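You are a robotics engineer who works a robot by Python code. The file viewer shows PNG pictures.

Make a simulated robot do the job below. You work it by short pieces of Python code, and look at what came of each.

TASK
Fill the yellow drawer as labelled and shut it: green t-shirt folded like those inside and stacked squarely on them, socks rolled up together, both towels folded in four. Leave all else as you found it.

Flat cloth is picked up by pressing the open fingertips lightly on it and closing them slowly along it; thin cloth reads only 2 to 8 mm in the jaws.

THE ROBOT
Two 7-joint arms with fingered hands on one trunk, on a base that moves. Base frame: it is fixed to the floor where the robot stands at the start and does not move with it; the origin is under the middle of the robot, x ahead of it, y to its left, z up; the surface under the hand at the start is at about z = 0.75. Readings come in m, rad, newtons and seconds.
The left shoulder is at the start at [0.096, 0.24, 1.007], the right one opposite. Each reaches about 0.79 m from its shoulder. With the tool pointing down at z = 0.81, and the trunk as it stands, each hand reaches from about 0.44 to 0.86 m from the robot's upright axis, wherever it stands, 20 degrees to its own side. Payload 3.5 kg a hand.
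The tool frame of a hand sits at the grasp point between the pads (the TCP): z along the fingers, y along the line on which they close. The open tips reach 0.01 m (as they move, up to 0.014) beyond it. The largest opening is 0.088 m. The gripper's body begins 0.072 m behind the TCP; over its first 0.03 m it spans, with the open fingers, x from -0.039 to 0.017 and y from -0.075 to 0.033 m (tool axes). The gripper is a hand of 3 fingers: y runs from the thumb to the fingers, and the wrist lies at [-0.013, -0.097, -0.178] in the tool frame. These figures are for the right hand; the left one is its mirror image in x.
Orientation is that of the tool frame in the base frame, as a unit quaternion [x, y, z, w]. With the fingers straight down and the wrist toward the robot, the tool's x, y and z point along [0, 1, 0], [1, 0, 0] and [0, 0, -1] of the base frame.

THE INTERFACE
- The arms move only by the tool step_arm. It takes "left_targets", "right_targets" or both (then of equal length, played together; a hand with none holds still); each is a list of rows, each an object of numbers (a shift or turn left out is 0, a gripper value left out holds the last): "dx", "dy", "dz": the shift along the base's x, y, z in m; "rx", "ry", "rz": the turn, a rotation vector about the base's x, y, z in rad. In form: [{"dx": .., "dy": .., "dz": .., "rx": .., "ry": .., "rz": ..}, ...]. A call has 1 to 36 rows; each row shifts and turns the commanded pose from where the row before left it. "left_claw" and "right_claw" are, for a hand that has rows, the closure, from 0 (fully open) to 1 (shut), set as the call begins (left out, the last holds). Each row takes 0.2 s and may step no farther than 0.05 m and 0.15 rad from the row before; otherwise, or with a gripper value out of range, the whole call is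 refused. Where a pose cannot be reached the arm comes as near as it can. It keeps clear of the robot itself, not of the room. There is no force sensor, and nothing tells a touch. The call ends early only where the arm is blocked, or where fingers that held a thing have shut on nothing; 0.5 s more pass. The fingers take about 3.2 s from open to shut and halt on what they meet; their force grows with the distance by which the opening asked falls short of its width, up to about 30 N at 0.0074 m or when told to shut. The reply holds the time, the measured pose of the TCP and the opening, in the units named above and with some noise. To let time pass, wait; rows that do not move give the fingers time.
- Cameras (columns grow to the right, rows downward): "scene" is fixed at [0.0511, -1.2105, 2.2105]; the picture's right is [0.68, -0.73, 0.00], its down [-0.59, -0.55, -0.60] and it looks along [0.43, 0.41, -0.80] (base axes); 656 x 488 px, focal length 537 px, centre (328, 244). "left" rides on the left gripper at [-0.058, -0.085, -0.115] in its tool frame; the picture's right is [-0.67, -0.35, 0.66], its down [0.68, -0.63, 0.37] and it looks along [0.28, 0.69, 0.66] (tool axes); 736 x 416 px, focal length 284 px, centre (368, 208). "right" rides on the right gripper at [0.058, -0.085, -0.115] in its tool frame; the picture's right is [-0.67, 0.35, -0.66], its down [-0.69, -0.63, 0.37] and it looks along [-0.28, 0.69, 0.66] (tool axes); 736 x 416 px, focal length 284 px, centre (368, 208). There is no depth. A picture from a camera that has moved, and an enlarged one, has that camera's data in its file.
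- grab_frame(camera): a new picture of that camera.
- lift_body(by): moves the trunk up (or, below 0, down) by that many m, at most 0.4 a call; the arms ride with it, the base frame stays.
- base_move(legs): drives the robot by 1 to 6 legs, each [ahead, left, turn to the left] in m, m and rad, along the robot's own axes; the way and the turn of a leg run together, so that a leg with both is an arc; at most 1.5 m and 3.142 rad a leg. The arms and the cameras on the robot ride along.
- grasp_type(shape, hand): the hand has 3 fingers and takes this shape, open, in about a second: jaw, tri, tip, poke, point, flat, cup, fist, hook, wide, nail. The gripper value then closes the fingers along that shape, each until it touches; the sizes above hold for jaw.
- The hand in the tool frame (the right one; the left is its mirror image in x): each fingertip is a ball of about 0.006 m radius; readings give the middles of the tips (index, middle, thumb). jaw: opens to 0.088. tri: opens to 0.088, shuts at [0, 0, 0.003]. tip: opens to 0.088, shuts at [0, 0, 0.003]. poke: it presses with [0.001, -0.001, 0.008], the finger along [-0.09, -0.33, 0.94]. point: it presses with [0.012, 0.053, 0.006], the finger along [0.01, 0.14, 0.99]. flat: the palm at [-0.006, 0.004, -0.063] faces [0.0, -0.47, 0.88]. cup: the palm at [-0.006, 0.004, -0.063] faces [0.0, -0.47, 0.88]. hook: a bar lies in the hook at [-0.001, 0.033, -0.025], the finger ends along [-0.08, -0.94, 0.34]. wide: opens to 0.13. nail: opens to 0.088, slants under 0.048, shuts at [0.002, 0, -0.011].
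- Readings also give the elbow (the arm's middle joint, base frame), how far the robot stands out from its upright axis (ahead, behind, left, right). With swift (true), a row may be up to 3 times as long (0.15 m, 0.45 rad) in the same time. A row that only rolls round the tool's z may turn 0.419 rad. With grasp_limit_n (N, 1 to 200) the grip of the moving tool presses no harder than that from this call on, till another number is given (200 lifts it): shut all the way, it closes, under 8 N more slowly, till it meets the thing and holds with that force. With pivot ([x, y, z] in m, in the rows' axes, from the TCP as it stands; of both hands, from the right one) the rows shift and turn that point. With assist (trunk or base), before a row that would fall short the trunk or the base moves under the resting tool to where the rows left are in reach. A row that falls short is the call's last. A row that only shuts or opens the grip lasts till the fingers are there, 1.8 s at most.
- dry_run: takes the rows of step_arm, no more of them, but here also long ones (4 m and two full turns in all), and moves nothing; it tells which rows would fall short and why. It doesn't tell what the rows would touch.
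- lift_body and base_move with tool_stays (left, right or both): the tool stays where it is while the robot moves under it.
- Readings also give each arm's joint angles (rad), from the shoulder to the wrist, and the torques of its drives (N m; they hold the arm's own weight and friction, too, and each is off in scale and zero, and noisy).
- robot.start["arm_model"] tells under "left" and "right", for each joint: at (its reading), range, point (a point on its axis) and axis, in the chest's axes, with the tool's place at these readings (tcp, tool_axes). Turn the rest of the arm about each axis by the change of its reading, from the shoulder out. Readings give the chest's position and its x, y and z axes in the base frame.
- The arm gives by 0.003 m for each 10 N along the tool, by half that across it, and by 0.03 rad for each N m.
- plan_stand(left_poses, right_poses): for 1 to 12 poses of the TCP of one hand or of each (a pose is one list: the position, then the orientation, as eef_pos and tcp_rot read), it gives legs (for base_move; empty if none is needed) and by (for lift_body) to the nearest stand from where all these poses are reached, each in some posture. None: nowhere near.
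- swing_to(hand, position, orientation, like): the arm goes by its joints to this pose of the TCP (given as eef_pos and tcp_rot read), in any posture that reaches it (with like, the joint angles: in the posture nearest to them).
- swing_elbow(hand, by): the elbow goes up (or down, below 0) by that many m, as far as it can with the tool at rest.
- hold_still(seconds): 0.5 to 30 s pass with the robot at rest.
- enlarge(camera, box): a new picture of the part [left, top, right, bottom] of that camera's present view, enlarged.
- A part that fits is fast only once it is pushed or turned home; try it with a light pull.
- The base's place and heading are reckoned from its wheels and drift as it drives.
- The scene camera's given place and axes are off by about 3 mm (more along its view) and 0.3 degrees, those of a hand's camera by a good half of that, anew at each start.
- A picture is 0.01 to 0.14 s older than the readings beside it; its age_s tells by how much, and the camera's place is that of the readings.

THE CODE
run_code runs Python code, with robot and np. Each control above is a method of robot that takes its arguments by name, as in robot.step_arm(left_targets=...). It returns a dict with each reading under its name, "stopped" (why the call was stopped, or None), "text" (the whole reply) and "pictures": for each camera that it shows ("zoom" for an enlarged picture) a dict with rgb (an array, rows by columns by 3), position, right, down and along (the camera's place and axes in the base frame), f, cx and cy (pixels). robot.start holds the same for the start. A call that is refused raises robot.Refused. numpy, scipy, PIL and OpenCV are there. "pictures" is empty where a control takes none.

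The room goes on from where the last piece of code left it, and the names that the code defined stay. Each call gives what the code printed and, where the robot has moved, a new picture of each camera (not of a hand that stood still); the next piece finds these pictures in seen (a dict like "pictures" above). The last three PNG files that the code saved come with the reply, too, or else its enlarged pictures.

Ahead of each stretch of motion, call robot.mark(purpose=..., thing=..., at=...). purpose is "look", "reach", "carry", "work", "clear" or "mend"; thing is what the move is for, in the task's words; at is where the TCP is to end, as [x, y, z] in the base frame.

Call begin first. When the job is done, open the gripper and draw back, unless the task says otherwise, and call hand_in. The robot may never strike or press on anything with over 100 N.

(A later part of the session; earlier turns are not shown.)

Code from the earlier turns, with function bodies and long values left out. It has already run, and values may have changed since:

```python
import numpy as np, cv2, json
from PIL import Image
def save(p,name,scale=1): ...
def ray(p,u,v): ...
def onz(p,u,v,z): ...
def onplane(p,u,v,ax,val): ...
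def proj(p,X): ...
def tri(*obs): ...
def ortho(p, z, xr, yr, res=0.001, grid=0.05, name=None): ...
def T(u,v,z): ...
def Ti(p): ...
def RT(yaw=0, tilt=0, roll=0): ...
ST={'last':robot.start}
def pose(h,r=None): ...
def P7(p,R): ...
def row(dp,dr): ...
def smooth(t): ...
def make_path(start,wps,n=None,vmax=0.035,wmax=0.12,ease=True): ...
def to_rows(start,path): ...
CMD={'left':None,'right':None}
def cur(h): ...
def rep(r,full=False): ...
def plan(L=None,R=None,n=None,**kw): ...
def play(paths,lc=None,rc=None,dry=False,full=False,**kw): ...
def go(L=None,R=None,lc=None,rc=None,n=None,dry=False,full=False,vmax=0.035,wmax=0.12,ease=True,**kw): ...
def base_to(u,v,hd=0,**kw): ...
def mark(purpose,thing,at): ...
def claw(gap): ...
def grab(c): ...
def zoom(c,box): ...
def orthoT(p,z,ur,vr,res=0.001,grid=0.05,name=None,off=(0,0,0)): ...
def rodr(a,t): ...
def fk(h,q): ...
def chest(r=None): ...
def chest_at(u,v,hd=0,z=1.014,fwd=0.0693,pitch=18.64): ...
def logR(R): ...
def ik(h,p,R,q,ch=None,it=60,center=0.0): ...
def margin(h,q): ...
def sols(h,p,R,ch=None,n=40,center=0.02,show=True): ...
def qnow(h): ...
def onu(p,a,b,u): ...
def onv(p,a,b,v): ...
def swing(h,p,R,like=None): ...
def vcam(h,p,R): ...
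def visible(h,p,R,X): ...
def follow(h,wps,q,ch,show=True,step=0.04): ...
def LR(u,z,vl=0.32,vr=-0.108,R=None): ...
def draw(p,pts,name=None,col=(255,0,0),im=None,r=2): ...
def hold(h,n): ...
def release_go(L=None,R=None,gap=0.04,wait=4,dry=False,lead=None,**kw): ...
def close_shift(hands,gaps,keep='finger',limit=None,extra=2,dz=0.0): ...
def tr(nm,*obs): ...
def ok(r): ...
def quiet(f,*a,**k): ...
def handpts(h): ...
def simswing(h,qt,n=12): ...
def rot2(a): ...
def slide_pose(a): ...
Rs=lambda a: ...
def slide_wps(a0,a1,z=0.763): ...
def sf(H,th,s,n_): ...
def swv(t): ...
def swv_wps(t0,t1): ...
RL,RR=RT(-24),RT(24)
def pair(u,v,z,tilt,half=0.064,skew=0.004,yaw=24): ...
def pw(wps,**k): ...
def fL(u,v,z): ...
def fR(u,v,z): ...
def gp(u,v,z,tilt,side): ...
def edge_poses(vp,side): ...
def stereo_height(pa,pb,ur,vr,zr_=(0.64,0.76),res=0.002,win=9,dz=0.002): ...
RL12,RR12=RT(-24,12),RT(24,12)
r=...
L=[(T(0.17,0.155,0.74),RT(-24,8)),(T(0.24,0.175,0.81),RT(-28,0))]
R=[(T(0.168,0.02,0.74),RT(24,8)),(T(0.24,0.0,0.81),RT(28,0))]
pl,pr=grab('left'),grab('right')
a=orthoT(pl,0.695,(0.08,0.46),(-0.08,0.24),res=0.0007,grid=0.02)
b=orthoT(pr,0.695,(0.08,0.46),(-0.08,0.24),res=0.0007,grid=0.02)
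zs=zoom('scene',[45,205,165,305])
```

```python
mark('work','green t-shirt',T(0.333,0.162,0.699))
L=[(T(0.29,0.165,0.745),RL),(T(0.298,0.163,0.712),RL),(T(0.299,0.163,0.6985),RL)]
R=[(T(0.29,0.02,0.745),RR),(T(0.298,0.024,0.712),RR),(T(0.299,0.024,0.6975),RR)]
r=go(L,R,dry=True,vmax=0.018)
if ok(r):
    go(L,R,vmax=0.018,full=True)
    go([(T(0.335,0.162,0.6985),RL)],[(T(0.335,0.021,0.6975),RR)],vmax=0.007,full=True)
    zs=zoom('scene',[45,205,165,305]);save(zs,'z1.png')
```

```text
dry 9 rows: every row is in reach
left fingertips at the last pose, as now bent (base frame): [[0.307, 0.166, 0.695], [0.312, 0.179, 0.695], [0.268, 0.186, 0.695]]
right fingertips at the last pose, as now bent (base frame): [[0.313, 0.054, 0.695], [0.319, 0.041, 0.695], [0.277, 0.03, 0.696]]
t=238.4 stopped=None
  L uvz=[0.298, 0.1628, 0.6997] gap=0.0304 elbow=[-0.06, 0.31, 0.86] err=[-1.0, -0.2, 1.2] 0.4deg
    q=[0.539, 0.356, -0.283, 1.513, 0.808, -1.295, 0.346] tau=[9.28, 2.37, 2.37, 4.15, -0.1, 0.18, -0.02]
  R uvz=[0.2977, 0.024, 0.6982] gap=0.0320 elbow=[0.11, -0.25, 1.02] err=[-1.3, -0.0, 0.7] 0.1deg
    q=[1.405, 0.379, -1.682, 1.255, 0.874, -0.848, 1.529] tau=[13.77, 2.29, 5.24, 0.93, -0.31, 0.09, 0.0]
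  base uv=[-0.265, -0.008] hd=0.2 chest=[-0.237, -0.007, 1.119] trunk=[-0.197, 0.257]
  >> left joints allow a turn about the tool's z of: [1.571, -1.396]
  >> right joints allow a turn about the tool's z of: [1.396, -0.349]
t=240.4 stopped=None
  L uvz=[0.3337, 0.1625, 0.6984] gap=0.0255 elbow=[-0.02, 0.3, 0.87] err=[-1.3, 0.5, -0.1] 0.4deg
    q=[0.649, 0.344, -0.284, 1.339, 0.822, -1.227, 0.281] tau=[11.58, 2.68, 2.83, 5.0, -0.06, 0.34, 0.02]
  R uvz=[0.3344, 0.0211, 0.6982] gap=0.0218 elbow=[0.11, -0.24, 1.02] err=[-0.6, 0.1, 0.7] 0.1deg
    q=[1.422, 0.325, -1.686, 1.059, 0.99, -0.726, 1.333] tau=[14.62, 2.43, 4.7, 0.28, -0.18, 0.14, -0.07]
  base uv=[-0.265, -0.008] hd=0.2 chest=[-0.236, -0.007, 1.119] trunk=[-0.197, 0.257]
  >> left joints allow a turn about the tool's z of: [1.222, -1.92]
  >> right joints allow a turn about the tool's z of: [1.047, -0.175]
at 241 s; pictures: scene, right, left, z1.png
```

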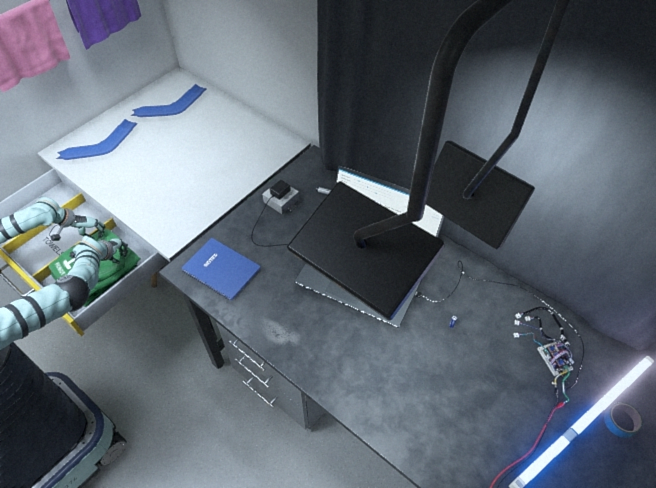

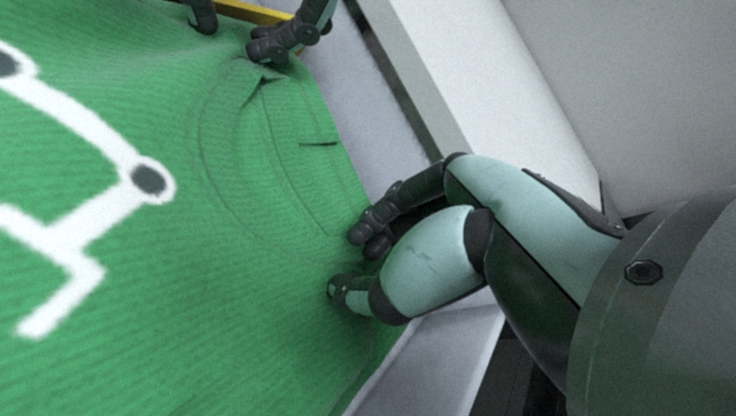

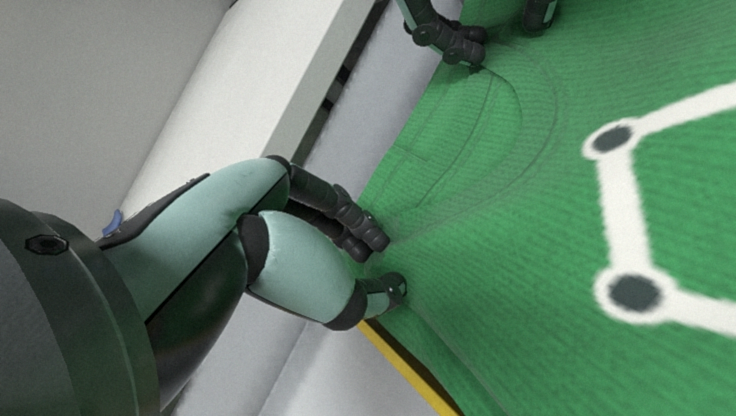

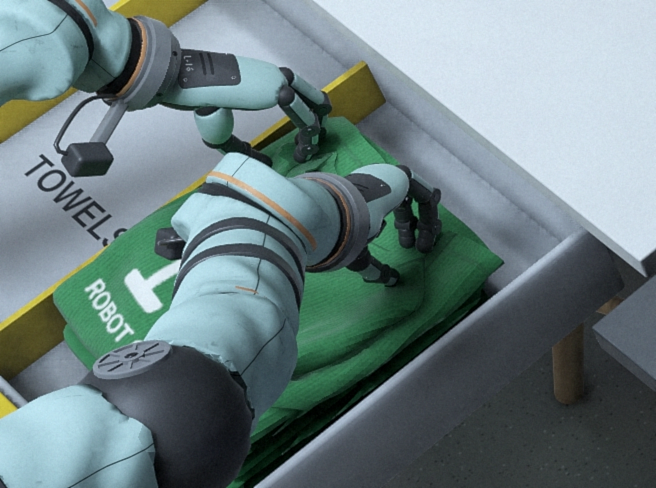

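```python
go([(T(0.344,0.162,0.6985),RL)],[(T(0.344,0.020,0.6975),RR)],n=2)
mark('clear','green t-shirt',T(0.20,0.21,0.84))
L=[(T(0.344,0.162,0.73),RL),(T(0.30,0.18,0.80),RT(-30,0)),(T(0.20,0.21,0.84),RT(-35,0))]
R=[(T(0.344,0.02,0.73),RR),(T(0.30,0.0,0.80),RT(30,0)),(T(0.20,-0.04,0.85),RT(35,0))]
go(L,R,vmax=0.025,lc=claw(0.04),rc=claw(0.04))
pl,pr=grab('left'),grab('right')
a=orthoT(pl,0.695,(0.08,0.46),(-0.08,0.24),res=0.0007,grid=0.02)
b=orthoT(pr,0.695,(0.08,0.46),(-0.08,0.24),res=0.0007,grid=0.02)
Image.fromarray(np.hstack([a,b])).save('o1.png')
zl=zoom('left',[360,70,660,320]);save(zl,'z1.png')
zr=zoom('right',[100,70,400,320]);save(zr,'z2.png')
```

```text
t=241.4 stopped=None
  L uvz=[0.3427, 0.1619, 0.6986] gap=0.0205 elbow=[-0.02, 0.3, 0.88] err=[-1.3, -0.1, 0.1] 0.3deg
  R uvz=[0.3437, 0.0201, 0.6987] gap=0.0226 elbow=[0.11, -0.23, 1.02] err=[-0.3, 0.1, 1.2] 0.1deg
  base uv=[-0.265, -0.008] hd=0.2 chest=[-0.236, -0.007, 1.119] trunk=[-0.197, 0.257]
  >> left joints allow a turn about the tool's z of: [1.047, -1.92]
  >> right joints allow a turn about the tool's z of: [1.047, -0.175]
t=244.3 stopped=None
  L uvz=[0.1996, 0.2101, 0.84] gap=0.0387 elbow=[-0.1, 0.4, 0.88] err=[-0.4, 0.1, 0.0] 0.3deg
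  R uvz=[0.1991, -0.0402, 0.8512] gap=0.0406 elbow=[0.1, -0.37, 1.14] err=[-0.9, -0.2, 1.2] 0.1deg
  base uv=[-0.265, -0.008] hd=0.2 chest=[-0.237, -0.007, 1.119] trunk=[-0.197, 0.257]
  >> left joints allow a turn about the tool's z of: [4.712, -1.745]
  >> right joints allow a turn about the tool's z of: [1.047, -0.524]
at 244 s; pictures: scene, right, left, o1.png, z1.png, z2.png
```

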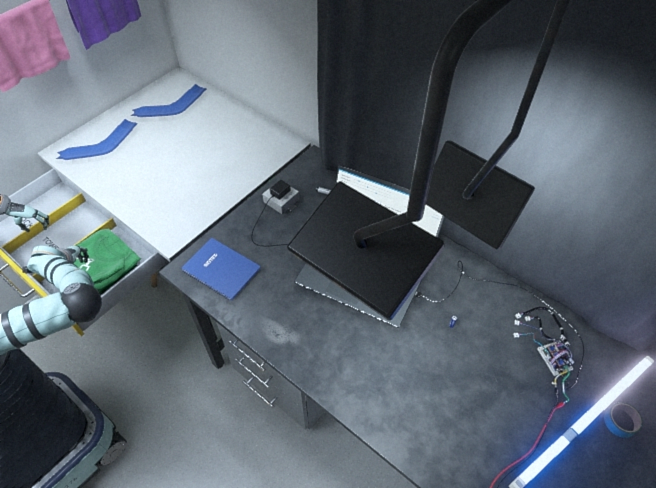

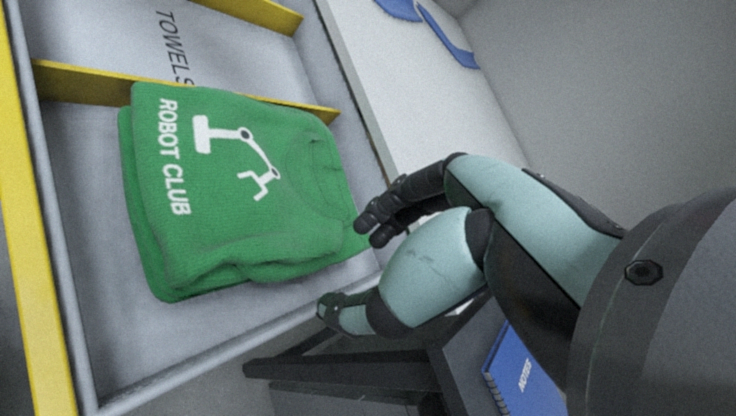

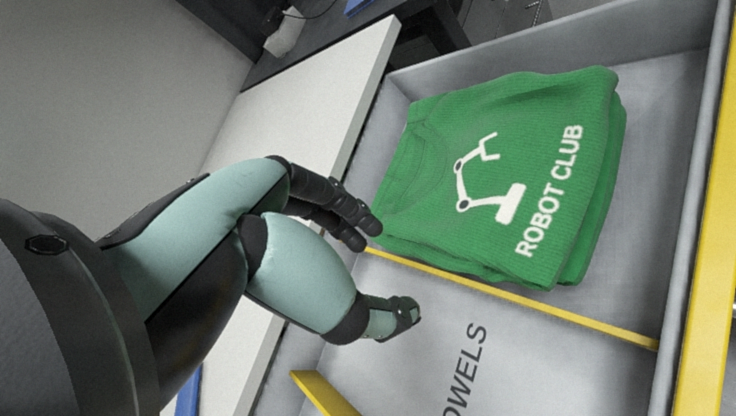

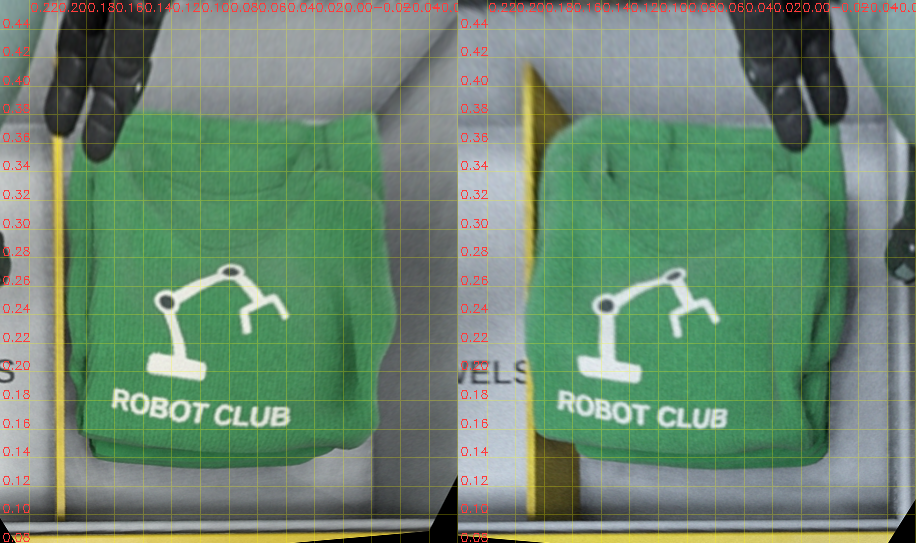

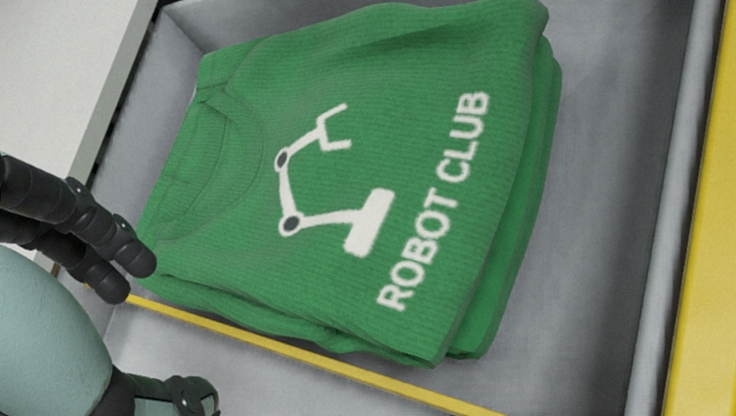

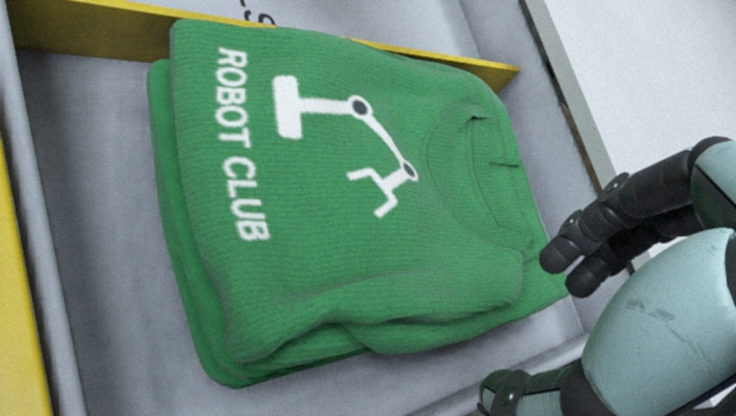

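```python
tr('joint1',(zl,291,224),(zr,359,106));tr('joint2',(zl,282,159),(zr,410,172))
tr('base a',(zl,345,248),(zr,295,77));tr('base b',(zl,392,194),(zr,280,137))
tr('R',(zl,402,311),(zr,220,50));tr('B',(zl,487,100),(zr,245,238))
tr('claw',(zl,350,145),(zr,350,176));tr('claw2',(zl,345,105),(zr,378,214))
tr('front L corner',(zl,435,367),(zr,175,22))
zs=zoom('scene',[70,215,160,300]);save(zs,'z1.png')
```

```text
joint1 [0.2395 0.1286 0.7085] [0.0007, 0.0007]
joint2 [0.2631 0.0834 0.7033] [0.0006, 0.0006]
base a [0.2022 0.1403 0.7155] [0.0001, 0.0001]
base b [0.1889 0.1052 0.7083] [0.0009, 0.0009]
R [0.1729 0.1634 0.7012] [0.0003, 0.0003]
B [0.1601 0.0498 0.7055] [0.0003, 0.0003]
claw [0.2179 0.0781 0.7119] [0.0, 0.0]
claw2 [0.227  0.0523 0.7134] [0.0004, 0.0004]
front L corner [0.1566 0.1843 0.6932] [0.0004, 0.0004]
at 244 s; pictures: z1.png
```

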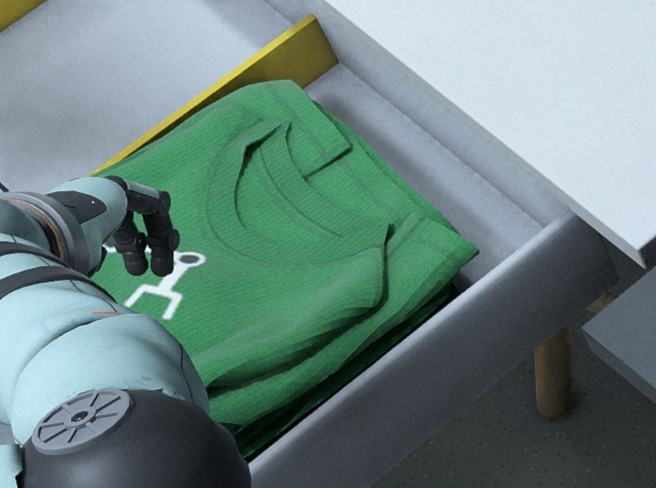

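```python
Rp=RT(0,62)
mark('reach','yellow drawer',T(0.055,0.355,0.675))
L=[(T(0.11,0.29,0.82),RT(-22,30)),(T(0.035,0.345,0.775),RT(-10,55)),(T(0.035,0.355,0.70),Rp),(T(0.058,0.355,0.675),Rp)]
r=go(L=L,dry=True)
r2=go(L=L+[(T(0.446,0.355,0.675),Rp)],dry=True)
follow('left',[(Ti(cur('left')[0]),cur('left')[1])]+[(Ti(p),R_) for p,R_ in L+[(T(0.446,0.355,0.675),Rp)]],qnow('left'),chest());
```

```text
dry 14 rows: every row is in reach
left fingertips at the last pose, as now bent (base frame): [[0.053, 0.353, 0.696], [0.053, 0.367, 0.696], [0.028, 0.357, 0.651]]
dry 27 rows: left hand would fall short: row 25, 26, 27 (row 25: the arm is stretched; short by 0.012 m and 0.0 rad; the last pose is in reach with the trunk moved by -0.1 m; with assist the robot looks for a place from which the rows are in reach)
left fingertips at the last pose, as now bent (base frame): [[0.441, 0.374, 0.696], [0.441, 0.388, 0.696], [0.415, 0.378, 0.651]]
l [0.2  0.21 0.84] e=0.000 m=0.40 [ 0.42  0.71 -0.16  2.12  1.37 -1.72  0.56] elb [-0.09  0.42  0.9 ] wr [0.13 0.28 1.02]
l [0.11 0.29 0.82] e=0.000 m=0.17 [-0.36  0.52  0.22  2.33  1.21 -0.79 -0.2 ] elb [-0.33  0.38  0.88] wr [-0.05  0.37  0.93]
l [0.04 0.34 0.78] e=0.000 m=0.22 [-0.58  0.04  0.41  2.02  2.43 -0.85 -1.67] elb [-0.4   0.25  0.88] wr [-0.16  0.39  0.8 ]
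l [0.04 0.36 0.7 ] e=0.000 m=0.22 [-0.38 -0.18  0.58  1.65  2.64 -1.14 -1.94] elb [-0.34  0.19  0.84] wr [-0.17  0.37  0.7 ]
l [0.06 0.36 0.68] e=0.000 m=0.22 [-0.27 -0.18  0.63  1.52  2.63 -1.18 -1.97] elb [-0.31  0.19  0.83] wr [-0.14  0.37  0.67]
l [0.45 0.35 0.68] e=0.056 m=0.09 [ 0.92  0.26  1.12  0.13  2.42 -1.09 -2.53] elb [0.03 0.3  0.92] wr [0.23 0.34 0.71]
at 244 s; pictures: scene
```

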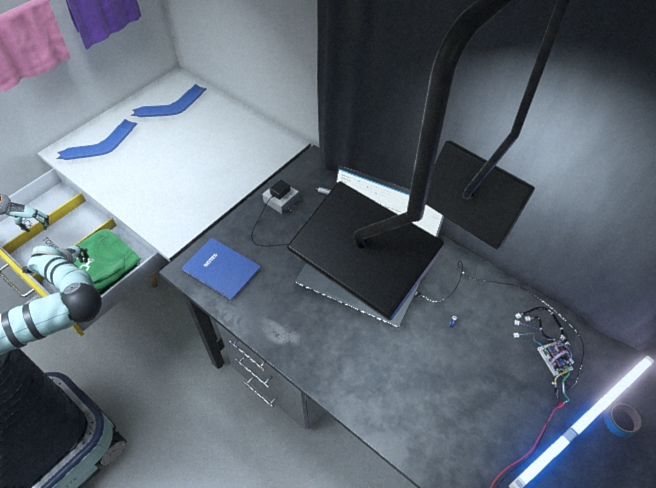

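```python
Rp=RT(-8,47)
L=[(T(0.11,0.29,0.82),RT(-22,25)),(T(0.04,0.34,0.78),RT(-15,42)),(T(0.042,0.348,0.71),Rp),(T(0.06,0.348,0.68),Rp)]
r2=go(L=L+[(T(0.425,0.348,0.68),Rp)],dry=True)
if ok(r2):
    go(L=L,lc=claw(0.004),full=True)
    mark('work','yellow drawer',T(0.425,0.348,0.68))
    go(L=[(T(0.27,0.348,0.68),Rp)],vmax=0.025,full=True)
    save(zoom('right',[100,40,420,320]),'z1.png')
```

```text
dry 24 rows: every row is in reach
left fingertips at the last pose, as now bent (base frame): [[0.425, 0.363, 0.697], [0.427, 0.377, 0.696], [0.389, 0.371, 0.659]]
t=247.2 stopped=None
  L uvz=[0.0583, 0.3478, 0.6803] gap=0.0034 elbow=[-0.36, 0.25, 0.85] err=[-1.7, -0.2, 0.3] 0.3deg
    q=[-0.426, 0.026, 0.393, 1.749, 2.321, -0.819, -1.752] tau=[-2.91, 2.92, 1.44, 5.62, 0.26, -0.02, 0.07]
  R uvz=[0.1985, -0.0404, 0.8512] gap=0.0406 elbow=[0.1, -0.37, 1.14] err=[-1.5, -0.4, 1.2] 0.1deg
    q=[1.641, 0.883, -1.655, 2.091, 1.04, -1.066, 1.599] tau=[12.28, 3.04, 5.89, 0.72, -0.22, 0.06, -0.03]
  base uv=[-0.265, -0.008] hd=0.2 chest=[-0.238, -0.008, 1.118] trunk=[-0.197, 0.257]
  >> left joints allow a turn about the tool's z of: [6.283, -1.92]
t=249.7 stopped=None
  L uvz=[0.269, 0.3479, 0.6797] gap=0.0039 elbow=[-0.19, 0.3, 0.82] err=[-1.0, -0.1, -0.3] 0.3deg
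    q=[0.124, 0.213, 0.283, 1.353, 2.135, -0.511, -1.719] tau=[5.07, 4.59, 1.37, 6.2, 0.2, -0.04, 0.06]
  R uvz=[0.1989, -0.0402, 0.851] gap=0.0406 elbow=[0.1, -0.37, 1.14] err=[-1.1, -0.2, 1.0] 0.0deg
    q=[1.639, 0.883, -1.655, 2.093, 1.037, -1.068, 1.6] tau=[12.58, 3.85, 6.02, 1.31, -0.27, -0.02, 0.02]
  base uv=[-0.265, -0.008] hd=0.2 chest=[-0.237, -0.007, 1.119] trunk=[-0.197, 0.257]
  >> left joints allow a turn about the tool's z of: [6.283, -6.283]
at 250 s; pictures: scene, left, z1.png
```

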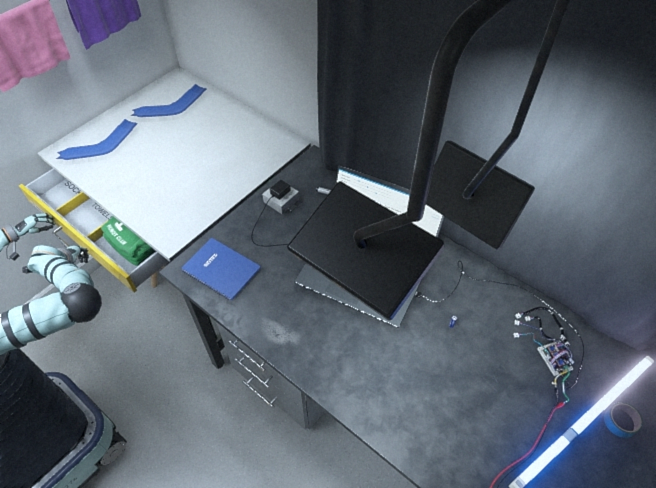

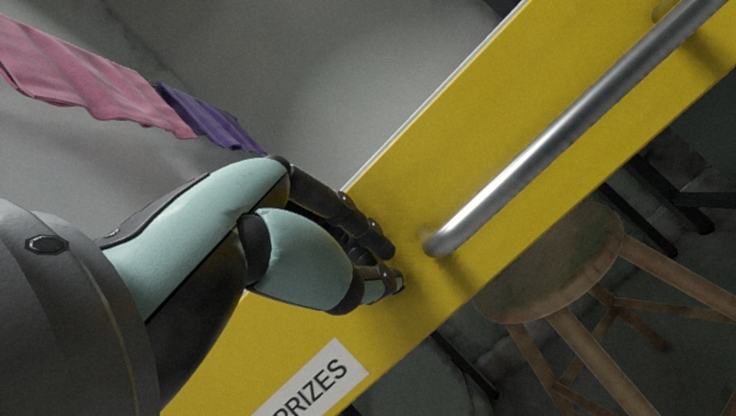

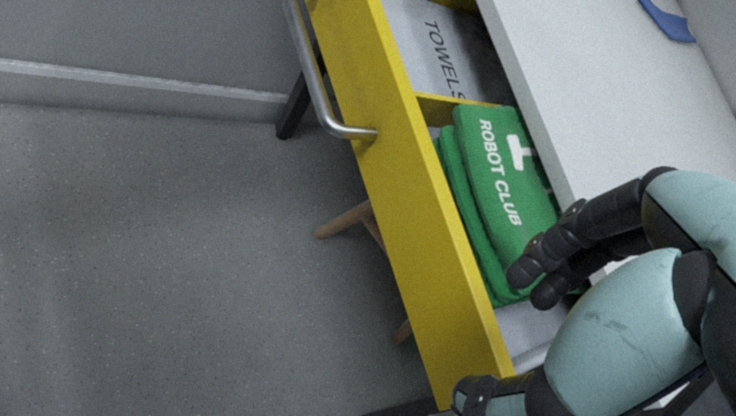

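```python
go(L=[(T(0.425,0.348,0.68),Rp)],vmax=0.025)
mark('reach','socks',T(0.56,0.44,0.85))
L=[(T(0.37,0.352,0.71),RT(-8,42)),(T(0.27,0.39,0.83),RT(-10,20)),(T(0.18,0.44,0.935),RT(-12,0))]
R=[(T(0.24,-0.16,0.94),RT(25,0))]
r=go(L,R,dry=True)
follow('left',[(Ti(cur('left')[0]),cur('left')[1])]+[(Ti(p),R_) for p,R_ in L],qnow('left'),chest());
```

```text
t=251.8 stopped=None
  L uvz=[0.4221, 0.3488, 0.6767] gap=0.0031 elbow=[0.01, 0.3, 0.9] err=[-2.9, 0.8, -3.3] 0.7deg
  R uvz=[0.1987, -0.0396, 0.8513] gap=0.0406 elbow=[0.1, -0.37, 1.14] err=[-1.3, 0.4, 1.3] 0.0deg
  base uv=[-0.265, -0.008] hd=0.2 chest=[-0.236, -0.007, 1.118] trunk=[-0.197, 0.257]
  >> left joints allow a turn about the tool's z of: [0.0, -1.396]
dry 13 rows: every row is in reach
left fingertips at the last pose, as now bent (base frame): [[0.163, 0.443, 0.932], [0.163, 0.457, 0.933], [0.147, 0.45, 0.932]]
right fingertips at the last pose, as now bent (base frame): [[0.267, -0.131, 0.938], [0.274, -0.143, 0.938], [0.224, -0.16, 0.939]]
l [0.42 0.35 0.68] e=0.000 m=0.17 [ 0.89  0.33  0.84  0.2   2.14 -0.83 -2.23] elb [0.03 0.31 0.92] wr [0.23 0.39 0.73]
l [0.37 0.35 0.71] e=0.000 m=0.61 [ 0.45  0.25  0.35  1.12  1.65 -0.51 -1.31] elb [-0.08  0.3   0.84] wr [0.18 0.39 0.78]
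l [0.27 0.39 0.83] e=0.000 m=0.68 [ 0.24  0.58  0.3   1.83  1.14 -1.21  0.1 ] elb [-0.15  0.4   0.87] wr [0.12 0.43 0.96]
l [0.18 0.44 0.94] e=0.000 m=0.55 [ 0.15  1.09  0.43  1.97  1.74 -1.73  0.55] elb [-0.17  0.5   0.98] wr [0.09 0.47 1.11]
at 252 s; pictures: scene, left
```

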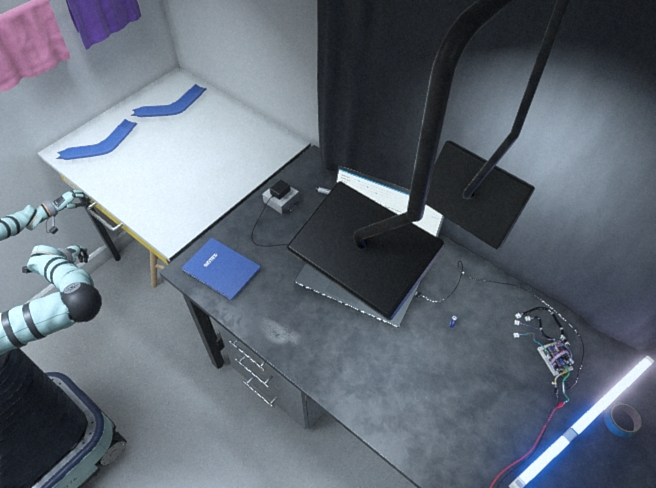

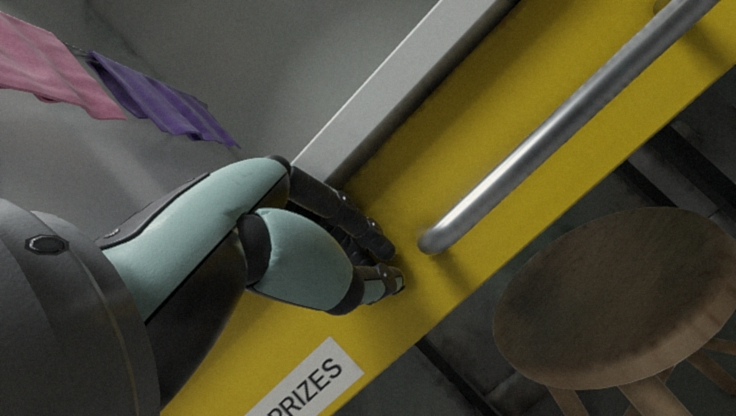

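```python
L=[(T(0.385,0.349,0.682),Rp),(T(0.34,0.355,0.73),RT(-8,38)),(T(0.26,0.39,0.84),RT(-10,18)),(T(0.18,0.44,0.935),RT(-12,0))]
r=go(L,R,dry=True)
if ok(r):
    go(L,R,lc=claw(0.034),full=True)
    r=robot.lift_body(by=-0.09);CMD['left']=CMD['right']=None;rep(r,True)
    r=base_to(0.11,-0.02,0);print(r['stands out'])
    zs=zoom('scene',[40,60,240,209]);save(zs,'z1.png')
    orthoT(zs,0.755,(0.4,1.16),(0.3,0.68),res=0.0008,name='o1.png')
```

```text
dry 13 rows: every row is in reach
left fingertips at the last pose, as now bent (base frame): [[0.163, 0.443, 0.932], [0.163, 0.457, 0.933], [0.147, 0.45, 0.932]]
right fingertips at the last pose, as now bent (base frame): [[0.267, -0.131, 0.938], [0.274, -0.143, 0.938], [0.224, -0.16, 0.939]]
t=255.2 stopped=None
  L uvz=[0.1795, 0.44, 0.9352] gap=0.0338 elbow=[-0.17, 0.5, 0.98] err=[-0.5, -0.0, 0.2] 0.3deg
    q=[0.133, 1.098, 0.438, 1.977, 1.742, -1.716, 0.546] tau=[5.03, 10.27, 5.0, 2.03, 0.02, 0.23, 0.02]
  R uvz=[0.2387, -0.1605, 0.9414] gap=0.0406 elbow=[0.02, -0.45, 1.21] err=[-1.3, -0.5, 1.4] 0.3deg
    q=[1.806, 1.299, -1.663, 2.145, 1.365, -0.963, 1.306] tau=[11.3, 2.6, 5.9, -0.68, -0.21, 0.04, -0.04]
  base uv=[-0.265, -0.008] hd=0.2 chest=[-0.237, -0.007, 1.119] trunk=[-0.197, 0.257]
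  >> left joints allow a turn about the tool's z of: [1.571, -1.571]
  >> right joints allow a turn about the tool's z of: [2.094, -1.92]
t=256.9 stopped=None
  L uvz=[0.1782, 0.4397, 0.8463] gap=0.0338 elbow=[-0.19, 0.53, 0.98]
    q=[-0.3, 1.393, 0.731, 2.08, 1.822, -1.281, 0.478] tau=[1.94, 8.57, 5.96, 0.36, -0.13, 0.31, -0.02]
  R uvz=[0.2375, -0.1604, 0.8529] gap=0.0406 elbow=[0.05, -0.48, 1.05]
    q=[1.592, 1.393, -1.176, 2.316, 1.464, -1.286, 1.375] tau=[9.35, 3.58, 5.48, -0.03, -0.3, 0.12, -0.01]
  base uv=[-0.265, -0.008] hd=0.2 chest=[-0.196, -0.007, 1.018] trunk=[-0.107, 0.347]
t=259.7 stopped=None
  L uvz=[0.5546, 0.4238, 0.8445] gap=0.0338 elbow=[0.18, 0.52, 0.98]
  R uvz=[0.6113, -0.1772, 0.8504] gap=0.0406 elbow=[0.42, -0.5, 1.05]
  base uv=[0.112, -0.023] hd=0.2 chest=[0.178, -0.022, 1.018] trunk=[-0.108, 0.347]
[0.56, 0.24, 0.6, 0.54]
at 260 s; pictures: scene, right, left, z1.png, o1.png
```

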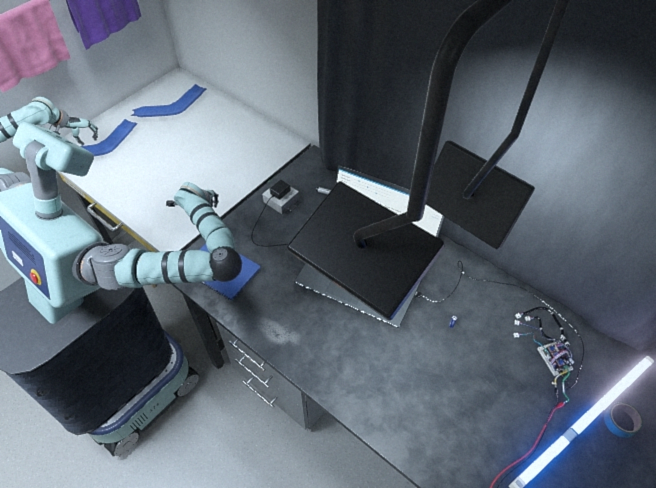

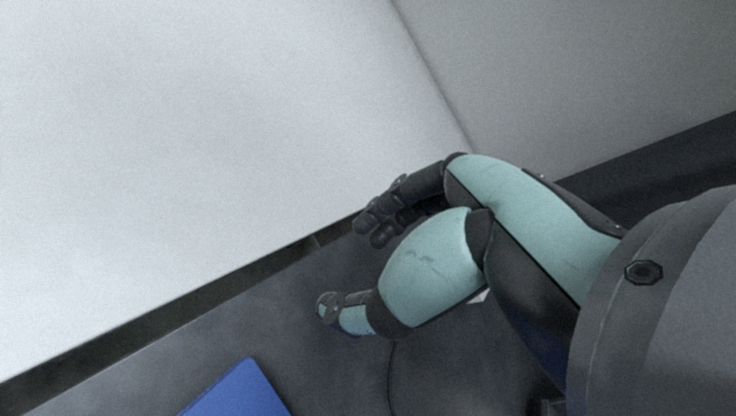

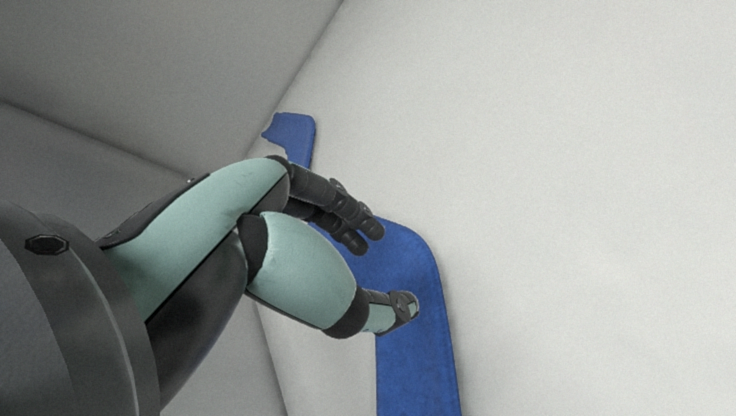

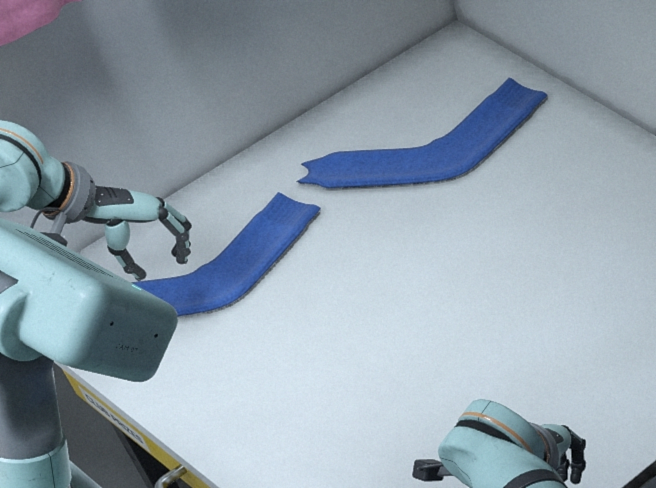

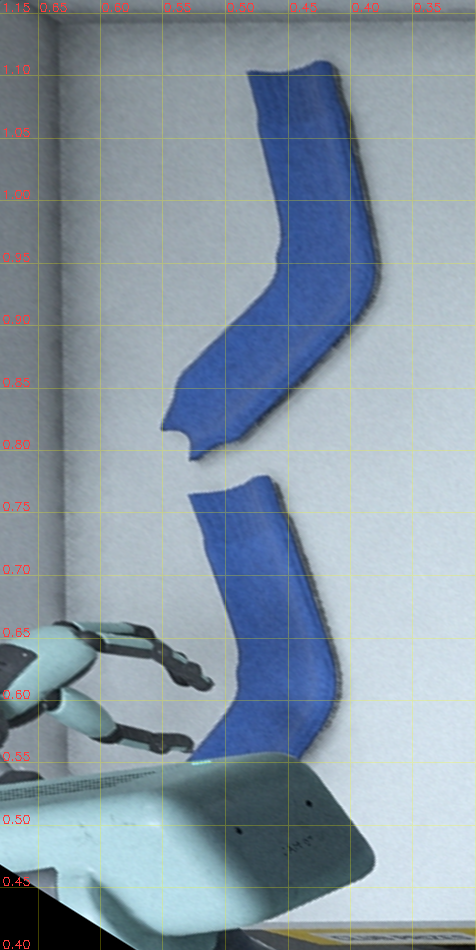

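```python
Ra=RT(-23)
mark('reach','socks',T(0.60,0.468,0.764))
go(L=[(T(0.595,0.465,0.79),Ra),(T(0.60,0.468,0.771),Ra),(T(0.60,0.468,0.7635),Ra)],vmax=0.018,lc=claw(0.062),grasp_limit_n=1,full=True)
print(ST['last']['left_fingertips'])
save(zoom('left',[250,120,570,400]),'z1.png')
```

```text
t=261.4 stopped=None
  L uvz=[0.5997, 0.4681, 0.7638] gap=0.0632 elbow=[0.22, 0.51, 0.94] err=[-0.3, 0.1, 0.3] 0.2deg
    q=[0.024, 1.358, 0.29, 1.716, 1.897, -1.147, -0.066] tau=[3.0, 10.18, 6.37, 1.74, 0.02, 0.37, 0.06]
  R uvz=[0.6105, -0.1769, 0.8511] gap=0.0406 elbow=[0.42, -0.5, 1.05]
    q=[1.59, 1.391, -1.178, 2.314, 1.463, -1.285, 1.375] tau=[9.77, 4.02, 5.57, 0.23, -0.25, 0.09, -0.02]
  base uv=[0.112, -0.022] hd=0.2 chest=[0.177, -0.022, 1.018] trunk=[-0.108, 0.347]
  >> left joints allow a turn about the tool's z of: [1.571, -1.92]
[[-0.0051, 0.0368, 0.0033], [0.0101, 0.0372, 0.0031], [0.0, -0.0384, 0.0031]]
at 261 s; pictures: scene, left, z1.png
```

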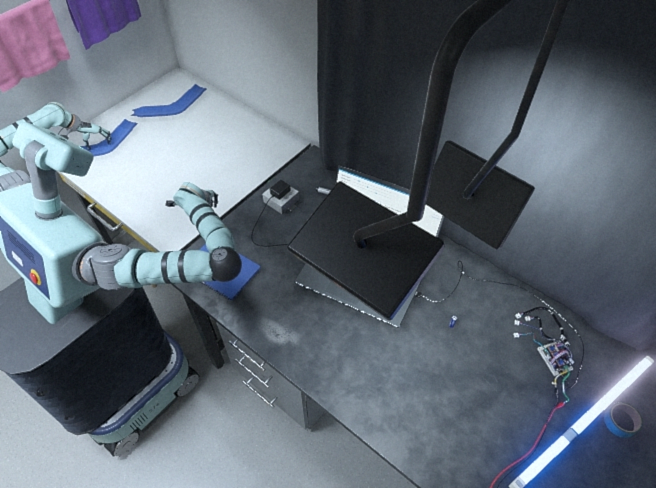

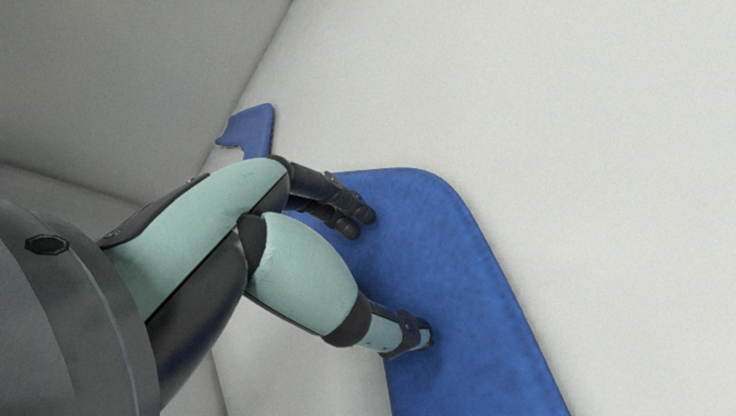

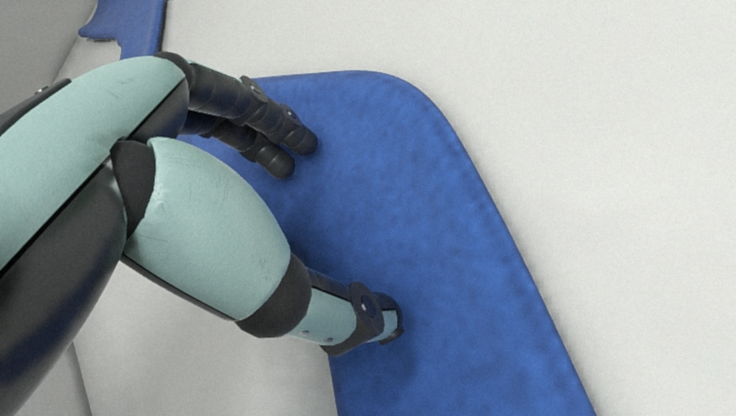

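```python
mark('carry','socks',T(0.675,0.05,0.7625))
L=[(T(0.602,0.462,0.7625),Ra),(T(0.675,0.05,0.7625),Ra)]
r=go(L=L,dry=True,vmax=0.022)
if ok(r):
    go(L=L,vmax=0.022,full=True)
    zs=zoom('scene',[90,110,260,236]);save(zs,'z1.png')
```

```text
dry 23 rows: every row is in reach
left fingertips at the last pose, as now bent (base frame): [[0.704, 0.068, 0.76], [0.709, 0.082, 0.76], [0.635, 0.098, 0.76]]
t=266.9 stopped=None
  L uvz=[0.6744, 0.0496, 0.7627] gap=0.0632 elbow=[0.46, 0.34, 0.86] err=[-0.6, -0.4, 0.2] 0.4deg
    q=[1.11, 0.71, -0.728, 1.946, 1.183, -1.724, 1.272] tau=[11.38, 4.14, 5.47, 2.81, -0.35, 0.16, -0.02]
  R uvz=[0.6105, -0.1782, 0.8508] gap=0.0406 elbow=[0.42, -0.5, 1.05]
    q=[1.59, 1.393, -1.178, 2.316, 1.461, -1.285, 1.377] tau=[9.69, 3.92, 5.91, 0.46, -0.24, 0.04, -0.02]
  base uv=[0.112, -0.022] hd=0.2 chest=[0.178, -0.023, 1.018] trunk=[-0.108, 0.347]
  >> left joints allow a turn about the tool's z of: [2.618, -0.873]
at 267 s; pictures: scene, left, z1.png
```

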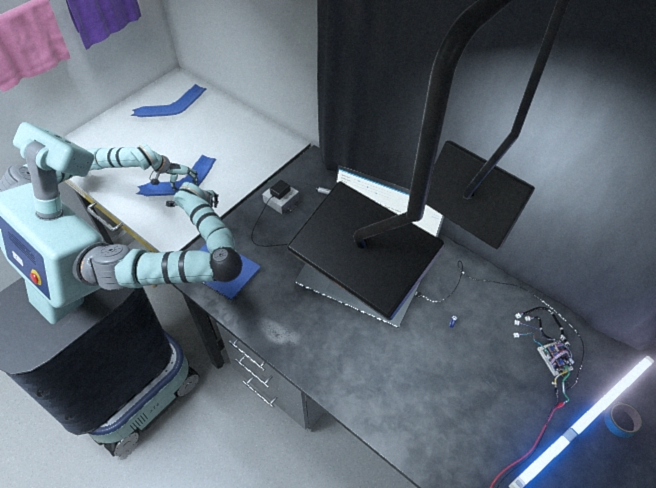

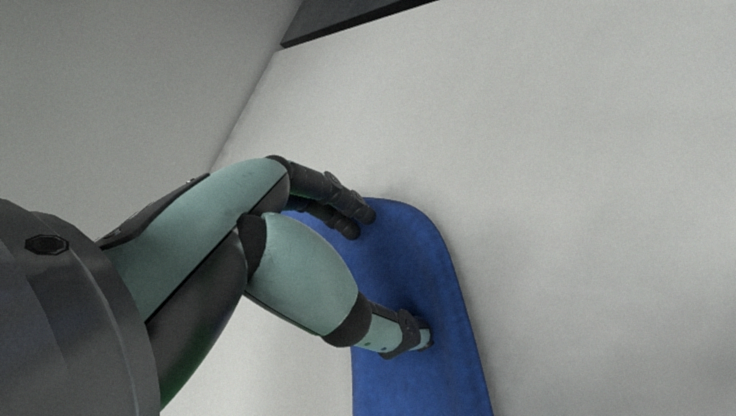

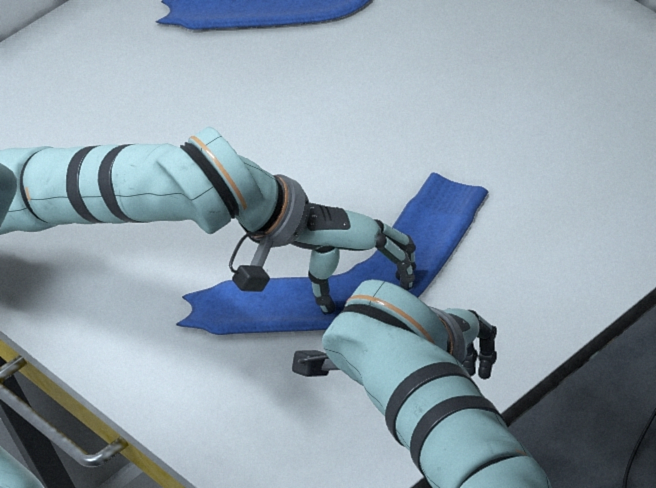

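```python
mark('reach','socks',T(0.833,0.512,0.763))
Rb=RT(-14,0,-7)
print(np.round(Ti(Rb.as_matrix()[:,2]),2))
L=[(T(0.675,0.05,0.79),Ra),(T(0.70,0.25,0.86),RT(-18)),(T(0.77,0.49,0.83),RT(-14,4,0))]
r=go(L=L,dry=True)
if ok(r):
    go(L=L,lc=claw(0.034),full=True)
    base_to(0.155,-0.015,0)
    zs=zoom('scene',[90,70,260,236]);save(zs,'z1.png')
    orthoT(zs,0.756,(0.48,0.92),(-0.05,0.25),res=0.0006,grid=0.02,name='o1.png')
    pl=grab('left');orthoT(pl,0.756,(0.76,1.14),(0.35,0.62),res=0.0006,grid=0.02,name='o2.png')
```

```text
[-0.03 -0.12 -0.99]
dry 17 rows: every row is in reach
left fingertips at the last pose, as now bent (base frame): [[0.778, 0.518, 0.83], [0.781, 0.533, 0.83], [0.705, 0.537, 0.825]]
t=270.9 stopped=None
  L uvz=[0.7696, 0.4912, 0.8296] gap=0.0338 elbow=[0.39, 0.45, 0.93] err=[-0.4, 1.2, -0.4] 0.3deg
    q=[0.949, 1.129, -0.024, 1.065, 1.682, -1.461, -0.01] tau=[10.23, 10.65, 4.34, 3.65, 0.06, 0.37, 0.07]
  R uvz=[0.6104, -0.1771, 0.8511] gap=0.0406 elbow=[0.42, -0.5, 1.05]
    q=[1.59, 1.393, -1.178, 2.316, 1.461, -1.285, 1.377] tau=[9.6, 3.75, 5.65, 0.08, -0.25, 0.1, -0.01]
  base uv=[0.112, -0.022] hd=0.2 chest=[0.178, -0.022, 1.018] trunk=[-0.108, 0.347]
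  >> left joints allow a turn about the tool's z of: [0.524, -2.269]
t=272.4 stopped=None
  L uvz=[0.814, 0.4953, 0.8303] gap=0.0338 elbow=[0.44, 0.46, 0.93]
  R uvz=[0.652, -0.1717, 0.8516] gap=0.0406 elbow=[0.46, -0.49, 1.05]
  base uv=[0.153, -0.015] hd=-0.3 chest=[0.22, -0.015, 1.018] trunk=[-0.108, 0.347]
at 272 s; pictures: scene, right, left, z1.png, o1.png, o2.png
```

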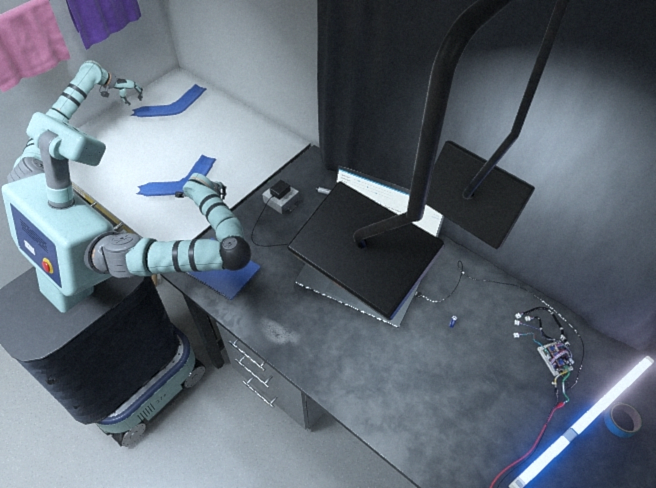

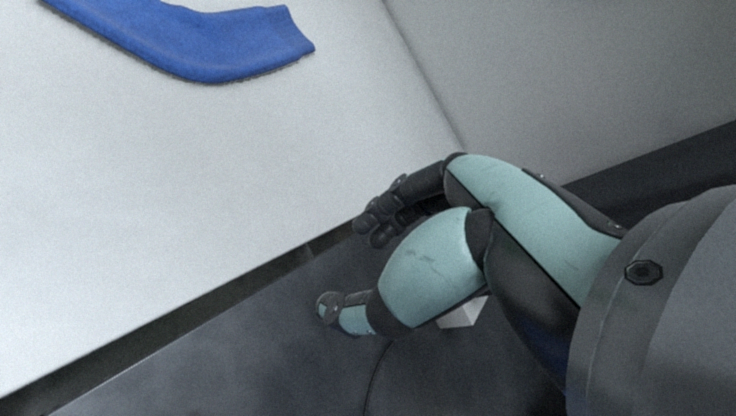

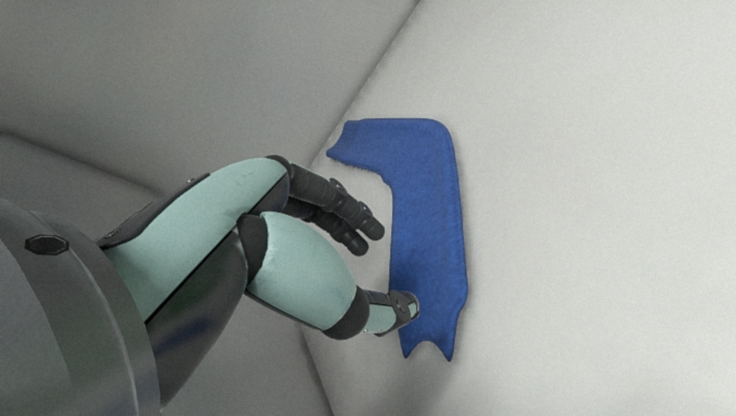

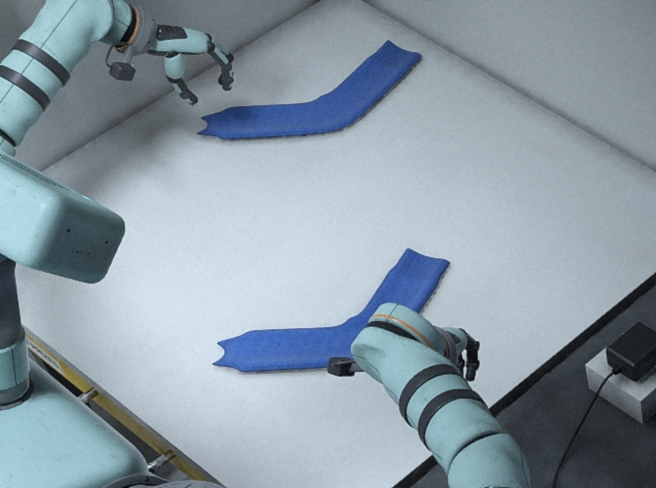

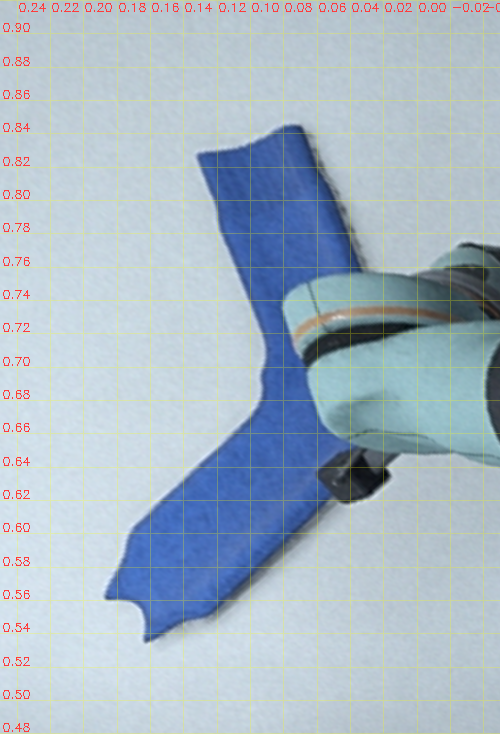

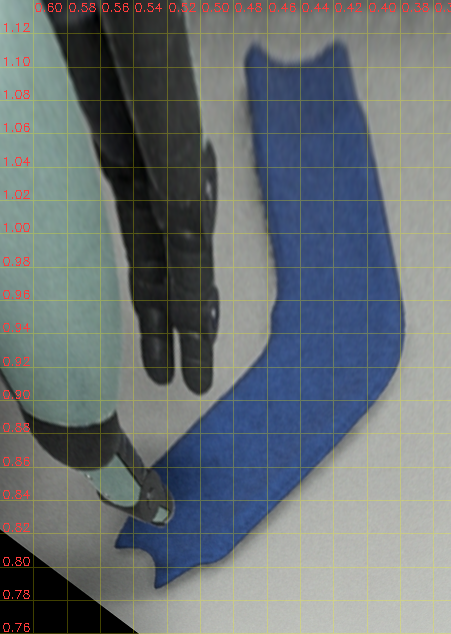

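```python
Rb=RT(-15)
go(L=[(T(0.826,0.51,0.785),Rb),(T(0.828,0.512,0.77),Rb),(T(0.828,0.512,0.7603),Rb)],vmax=0.018,full=True)
close_shift(['left'],[0.034],keep='mid',limit=12)
save(zoom('left',[250,120,570,400]),'z1.png')
mark('carry','socks',T(0.594,0.145,0.77))
L=[(T(0.835,0.50,0.79),Rb),(T(0.85,0.43,0.88),RT(-15,8)),(T(0.85,0.28,1.01),RT(-15,18)),(T(0.835,0.11,1.085),RT(-15,24))]
r=go(L=L,dry=True,vmax=0.022)
if ok(r):
    go(L=L,vmax=0.022,full=True)
    zs=zoom('scene',[90,70,260,236]);save(zs,'z2.png')
    pr=grab('right');save(pr,'z3.png')
```

```text
t=273.8 stopped=None
  L uvz=[0.8282, 0.5117, 0.7611] gap=0.0338 elbow=[0.47, 0.43, 0.92] err=[0.2, -0.3, 0.8] 0.2deg
    q=[1.063, 1.018, -0.079, 0.745, 1.6, -1.389, -0.255] tau=[10.02, 8.87, 2.9, 2.65, -0.25, -0.14, -0.05]
  R uvz=[0.6521, -0.1722, 0.8512] gap=0.0406 elbow=[0.46, -0.49, 1.05]
    q=[1.59, 1.393, -1.178, 2.318, 1.461, -1.285, 1.377] tau=[9.19, 3.48, 5.63, -0.15, -0.28, 0.16, -0.02]
  base uv=[0.153, -0.015] hd=-0.4 chest=[0.22, -0.015, 1.018] trunk=[-0.108, 0.347]
  >> left joints allow a turn about the tool's z of: [0.175, -1.92]
t=277.4 stopped=None
  L uvz=[0.8282, 0.5115, 0.762] gap=0.0000 elbow=[0.47, 0.43, 0.92] err=[0.2, -0.5, 1.7] 0.2deg
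  R uvz=[0.652, -0.1724, 0.8511] gap=0.0406 elbow=[0.46, -0.49, 1.05]
  base uv=[0.153, -0.015] hd=-0.3 chest=[0.22, -0.015, 1.018] trunk=[-0.108, 0.347]
  >> left joints allow a turn about the tool's z of: [0.175, -1.92]
  tips left [[-0.0014, 0.0051, 0.0038], [0.0106, 0.0022, 0.0037], [0.0015, -0.0071, 0.0041]]
dry 28 rows: every row is in reach
left fingertips at the last pose, as now bent (base frame): [[0.833, 0.15, 1.084], [0.834, 0.162, 1.083], [0.823, 0.156, 1.079]]
t=283.4 stopped=None
  L uvz=[0.8348, 0.1084, 1.0857] gap=0.0000 elbow=[0.56, 0.34, 1.02] err=[-0.2, -1.6, 0.7] 0.3deg
    q=[1.644, 0.827, -0.449, 1.632, 1.361, -1.784, 1.138] tau=[14.23, 4.15, 4.97, 1.43, -0.3, 0.22, 0.01]
  R uvz=[0.6524, -0.1731, 0.8508] gap=0.0406 elbow=[0.46, -0.49, 1.05]
    q=[1.593, 1.395, -1.178, 2.318, 1.464, -1.286, 1.377] tau=[9.3, 3.79, 5.89, -0.08, -0.27, 0.14, -0.11]
  base uv=[0.153, -0.015] hd=-0.3 chest=[0.221, -0.016, 1.018] trunk=[-0.108, 0.347]
  >> left joints allow a turn about the tool's z of: [1.745, -1.222]
at 284 s; pictures: scene, left, z1.png, z2.png, z3.png
```

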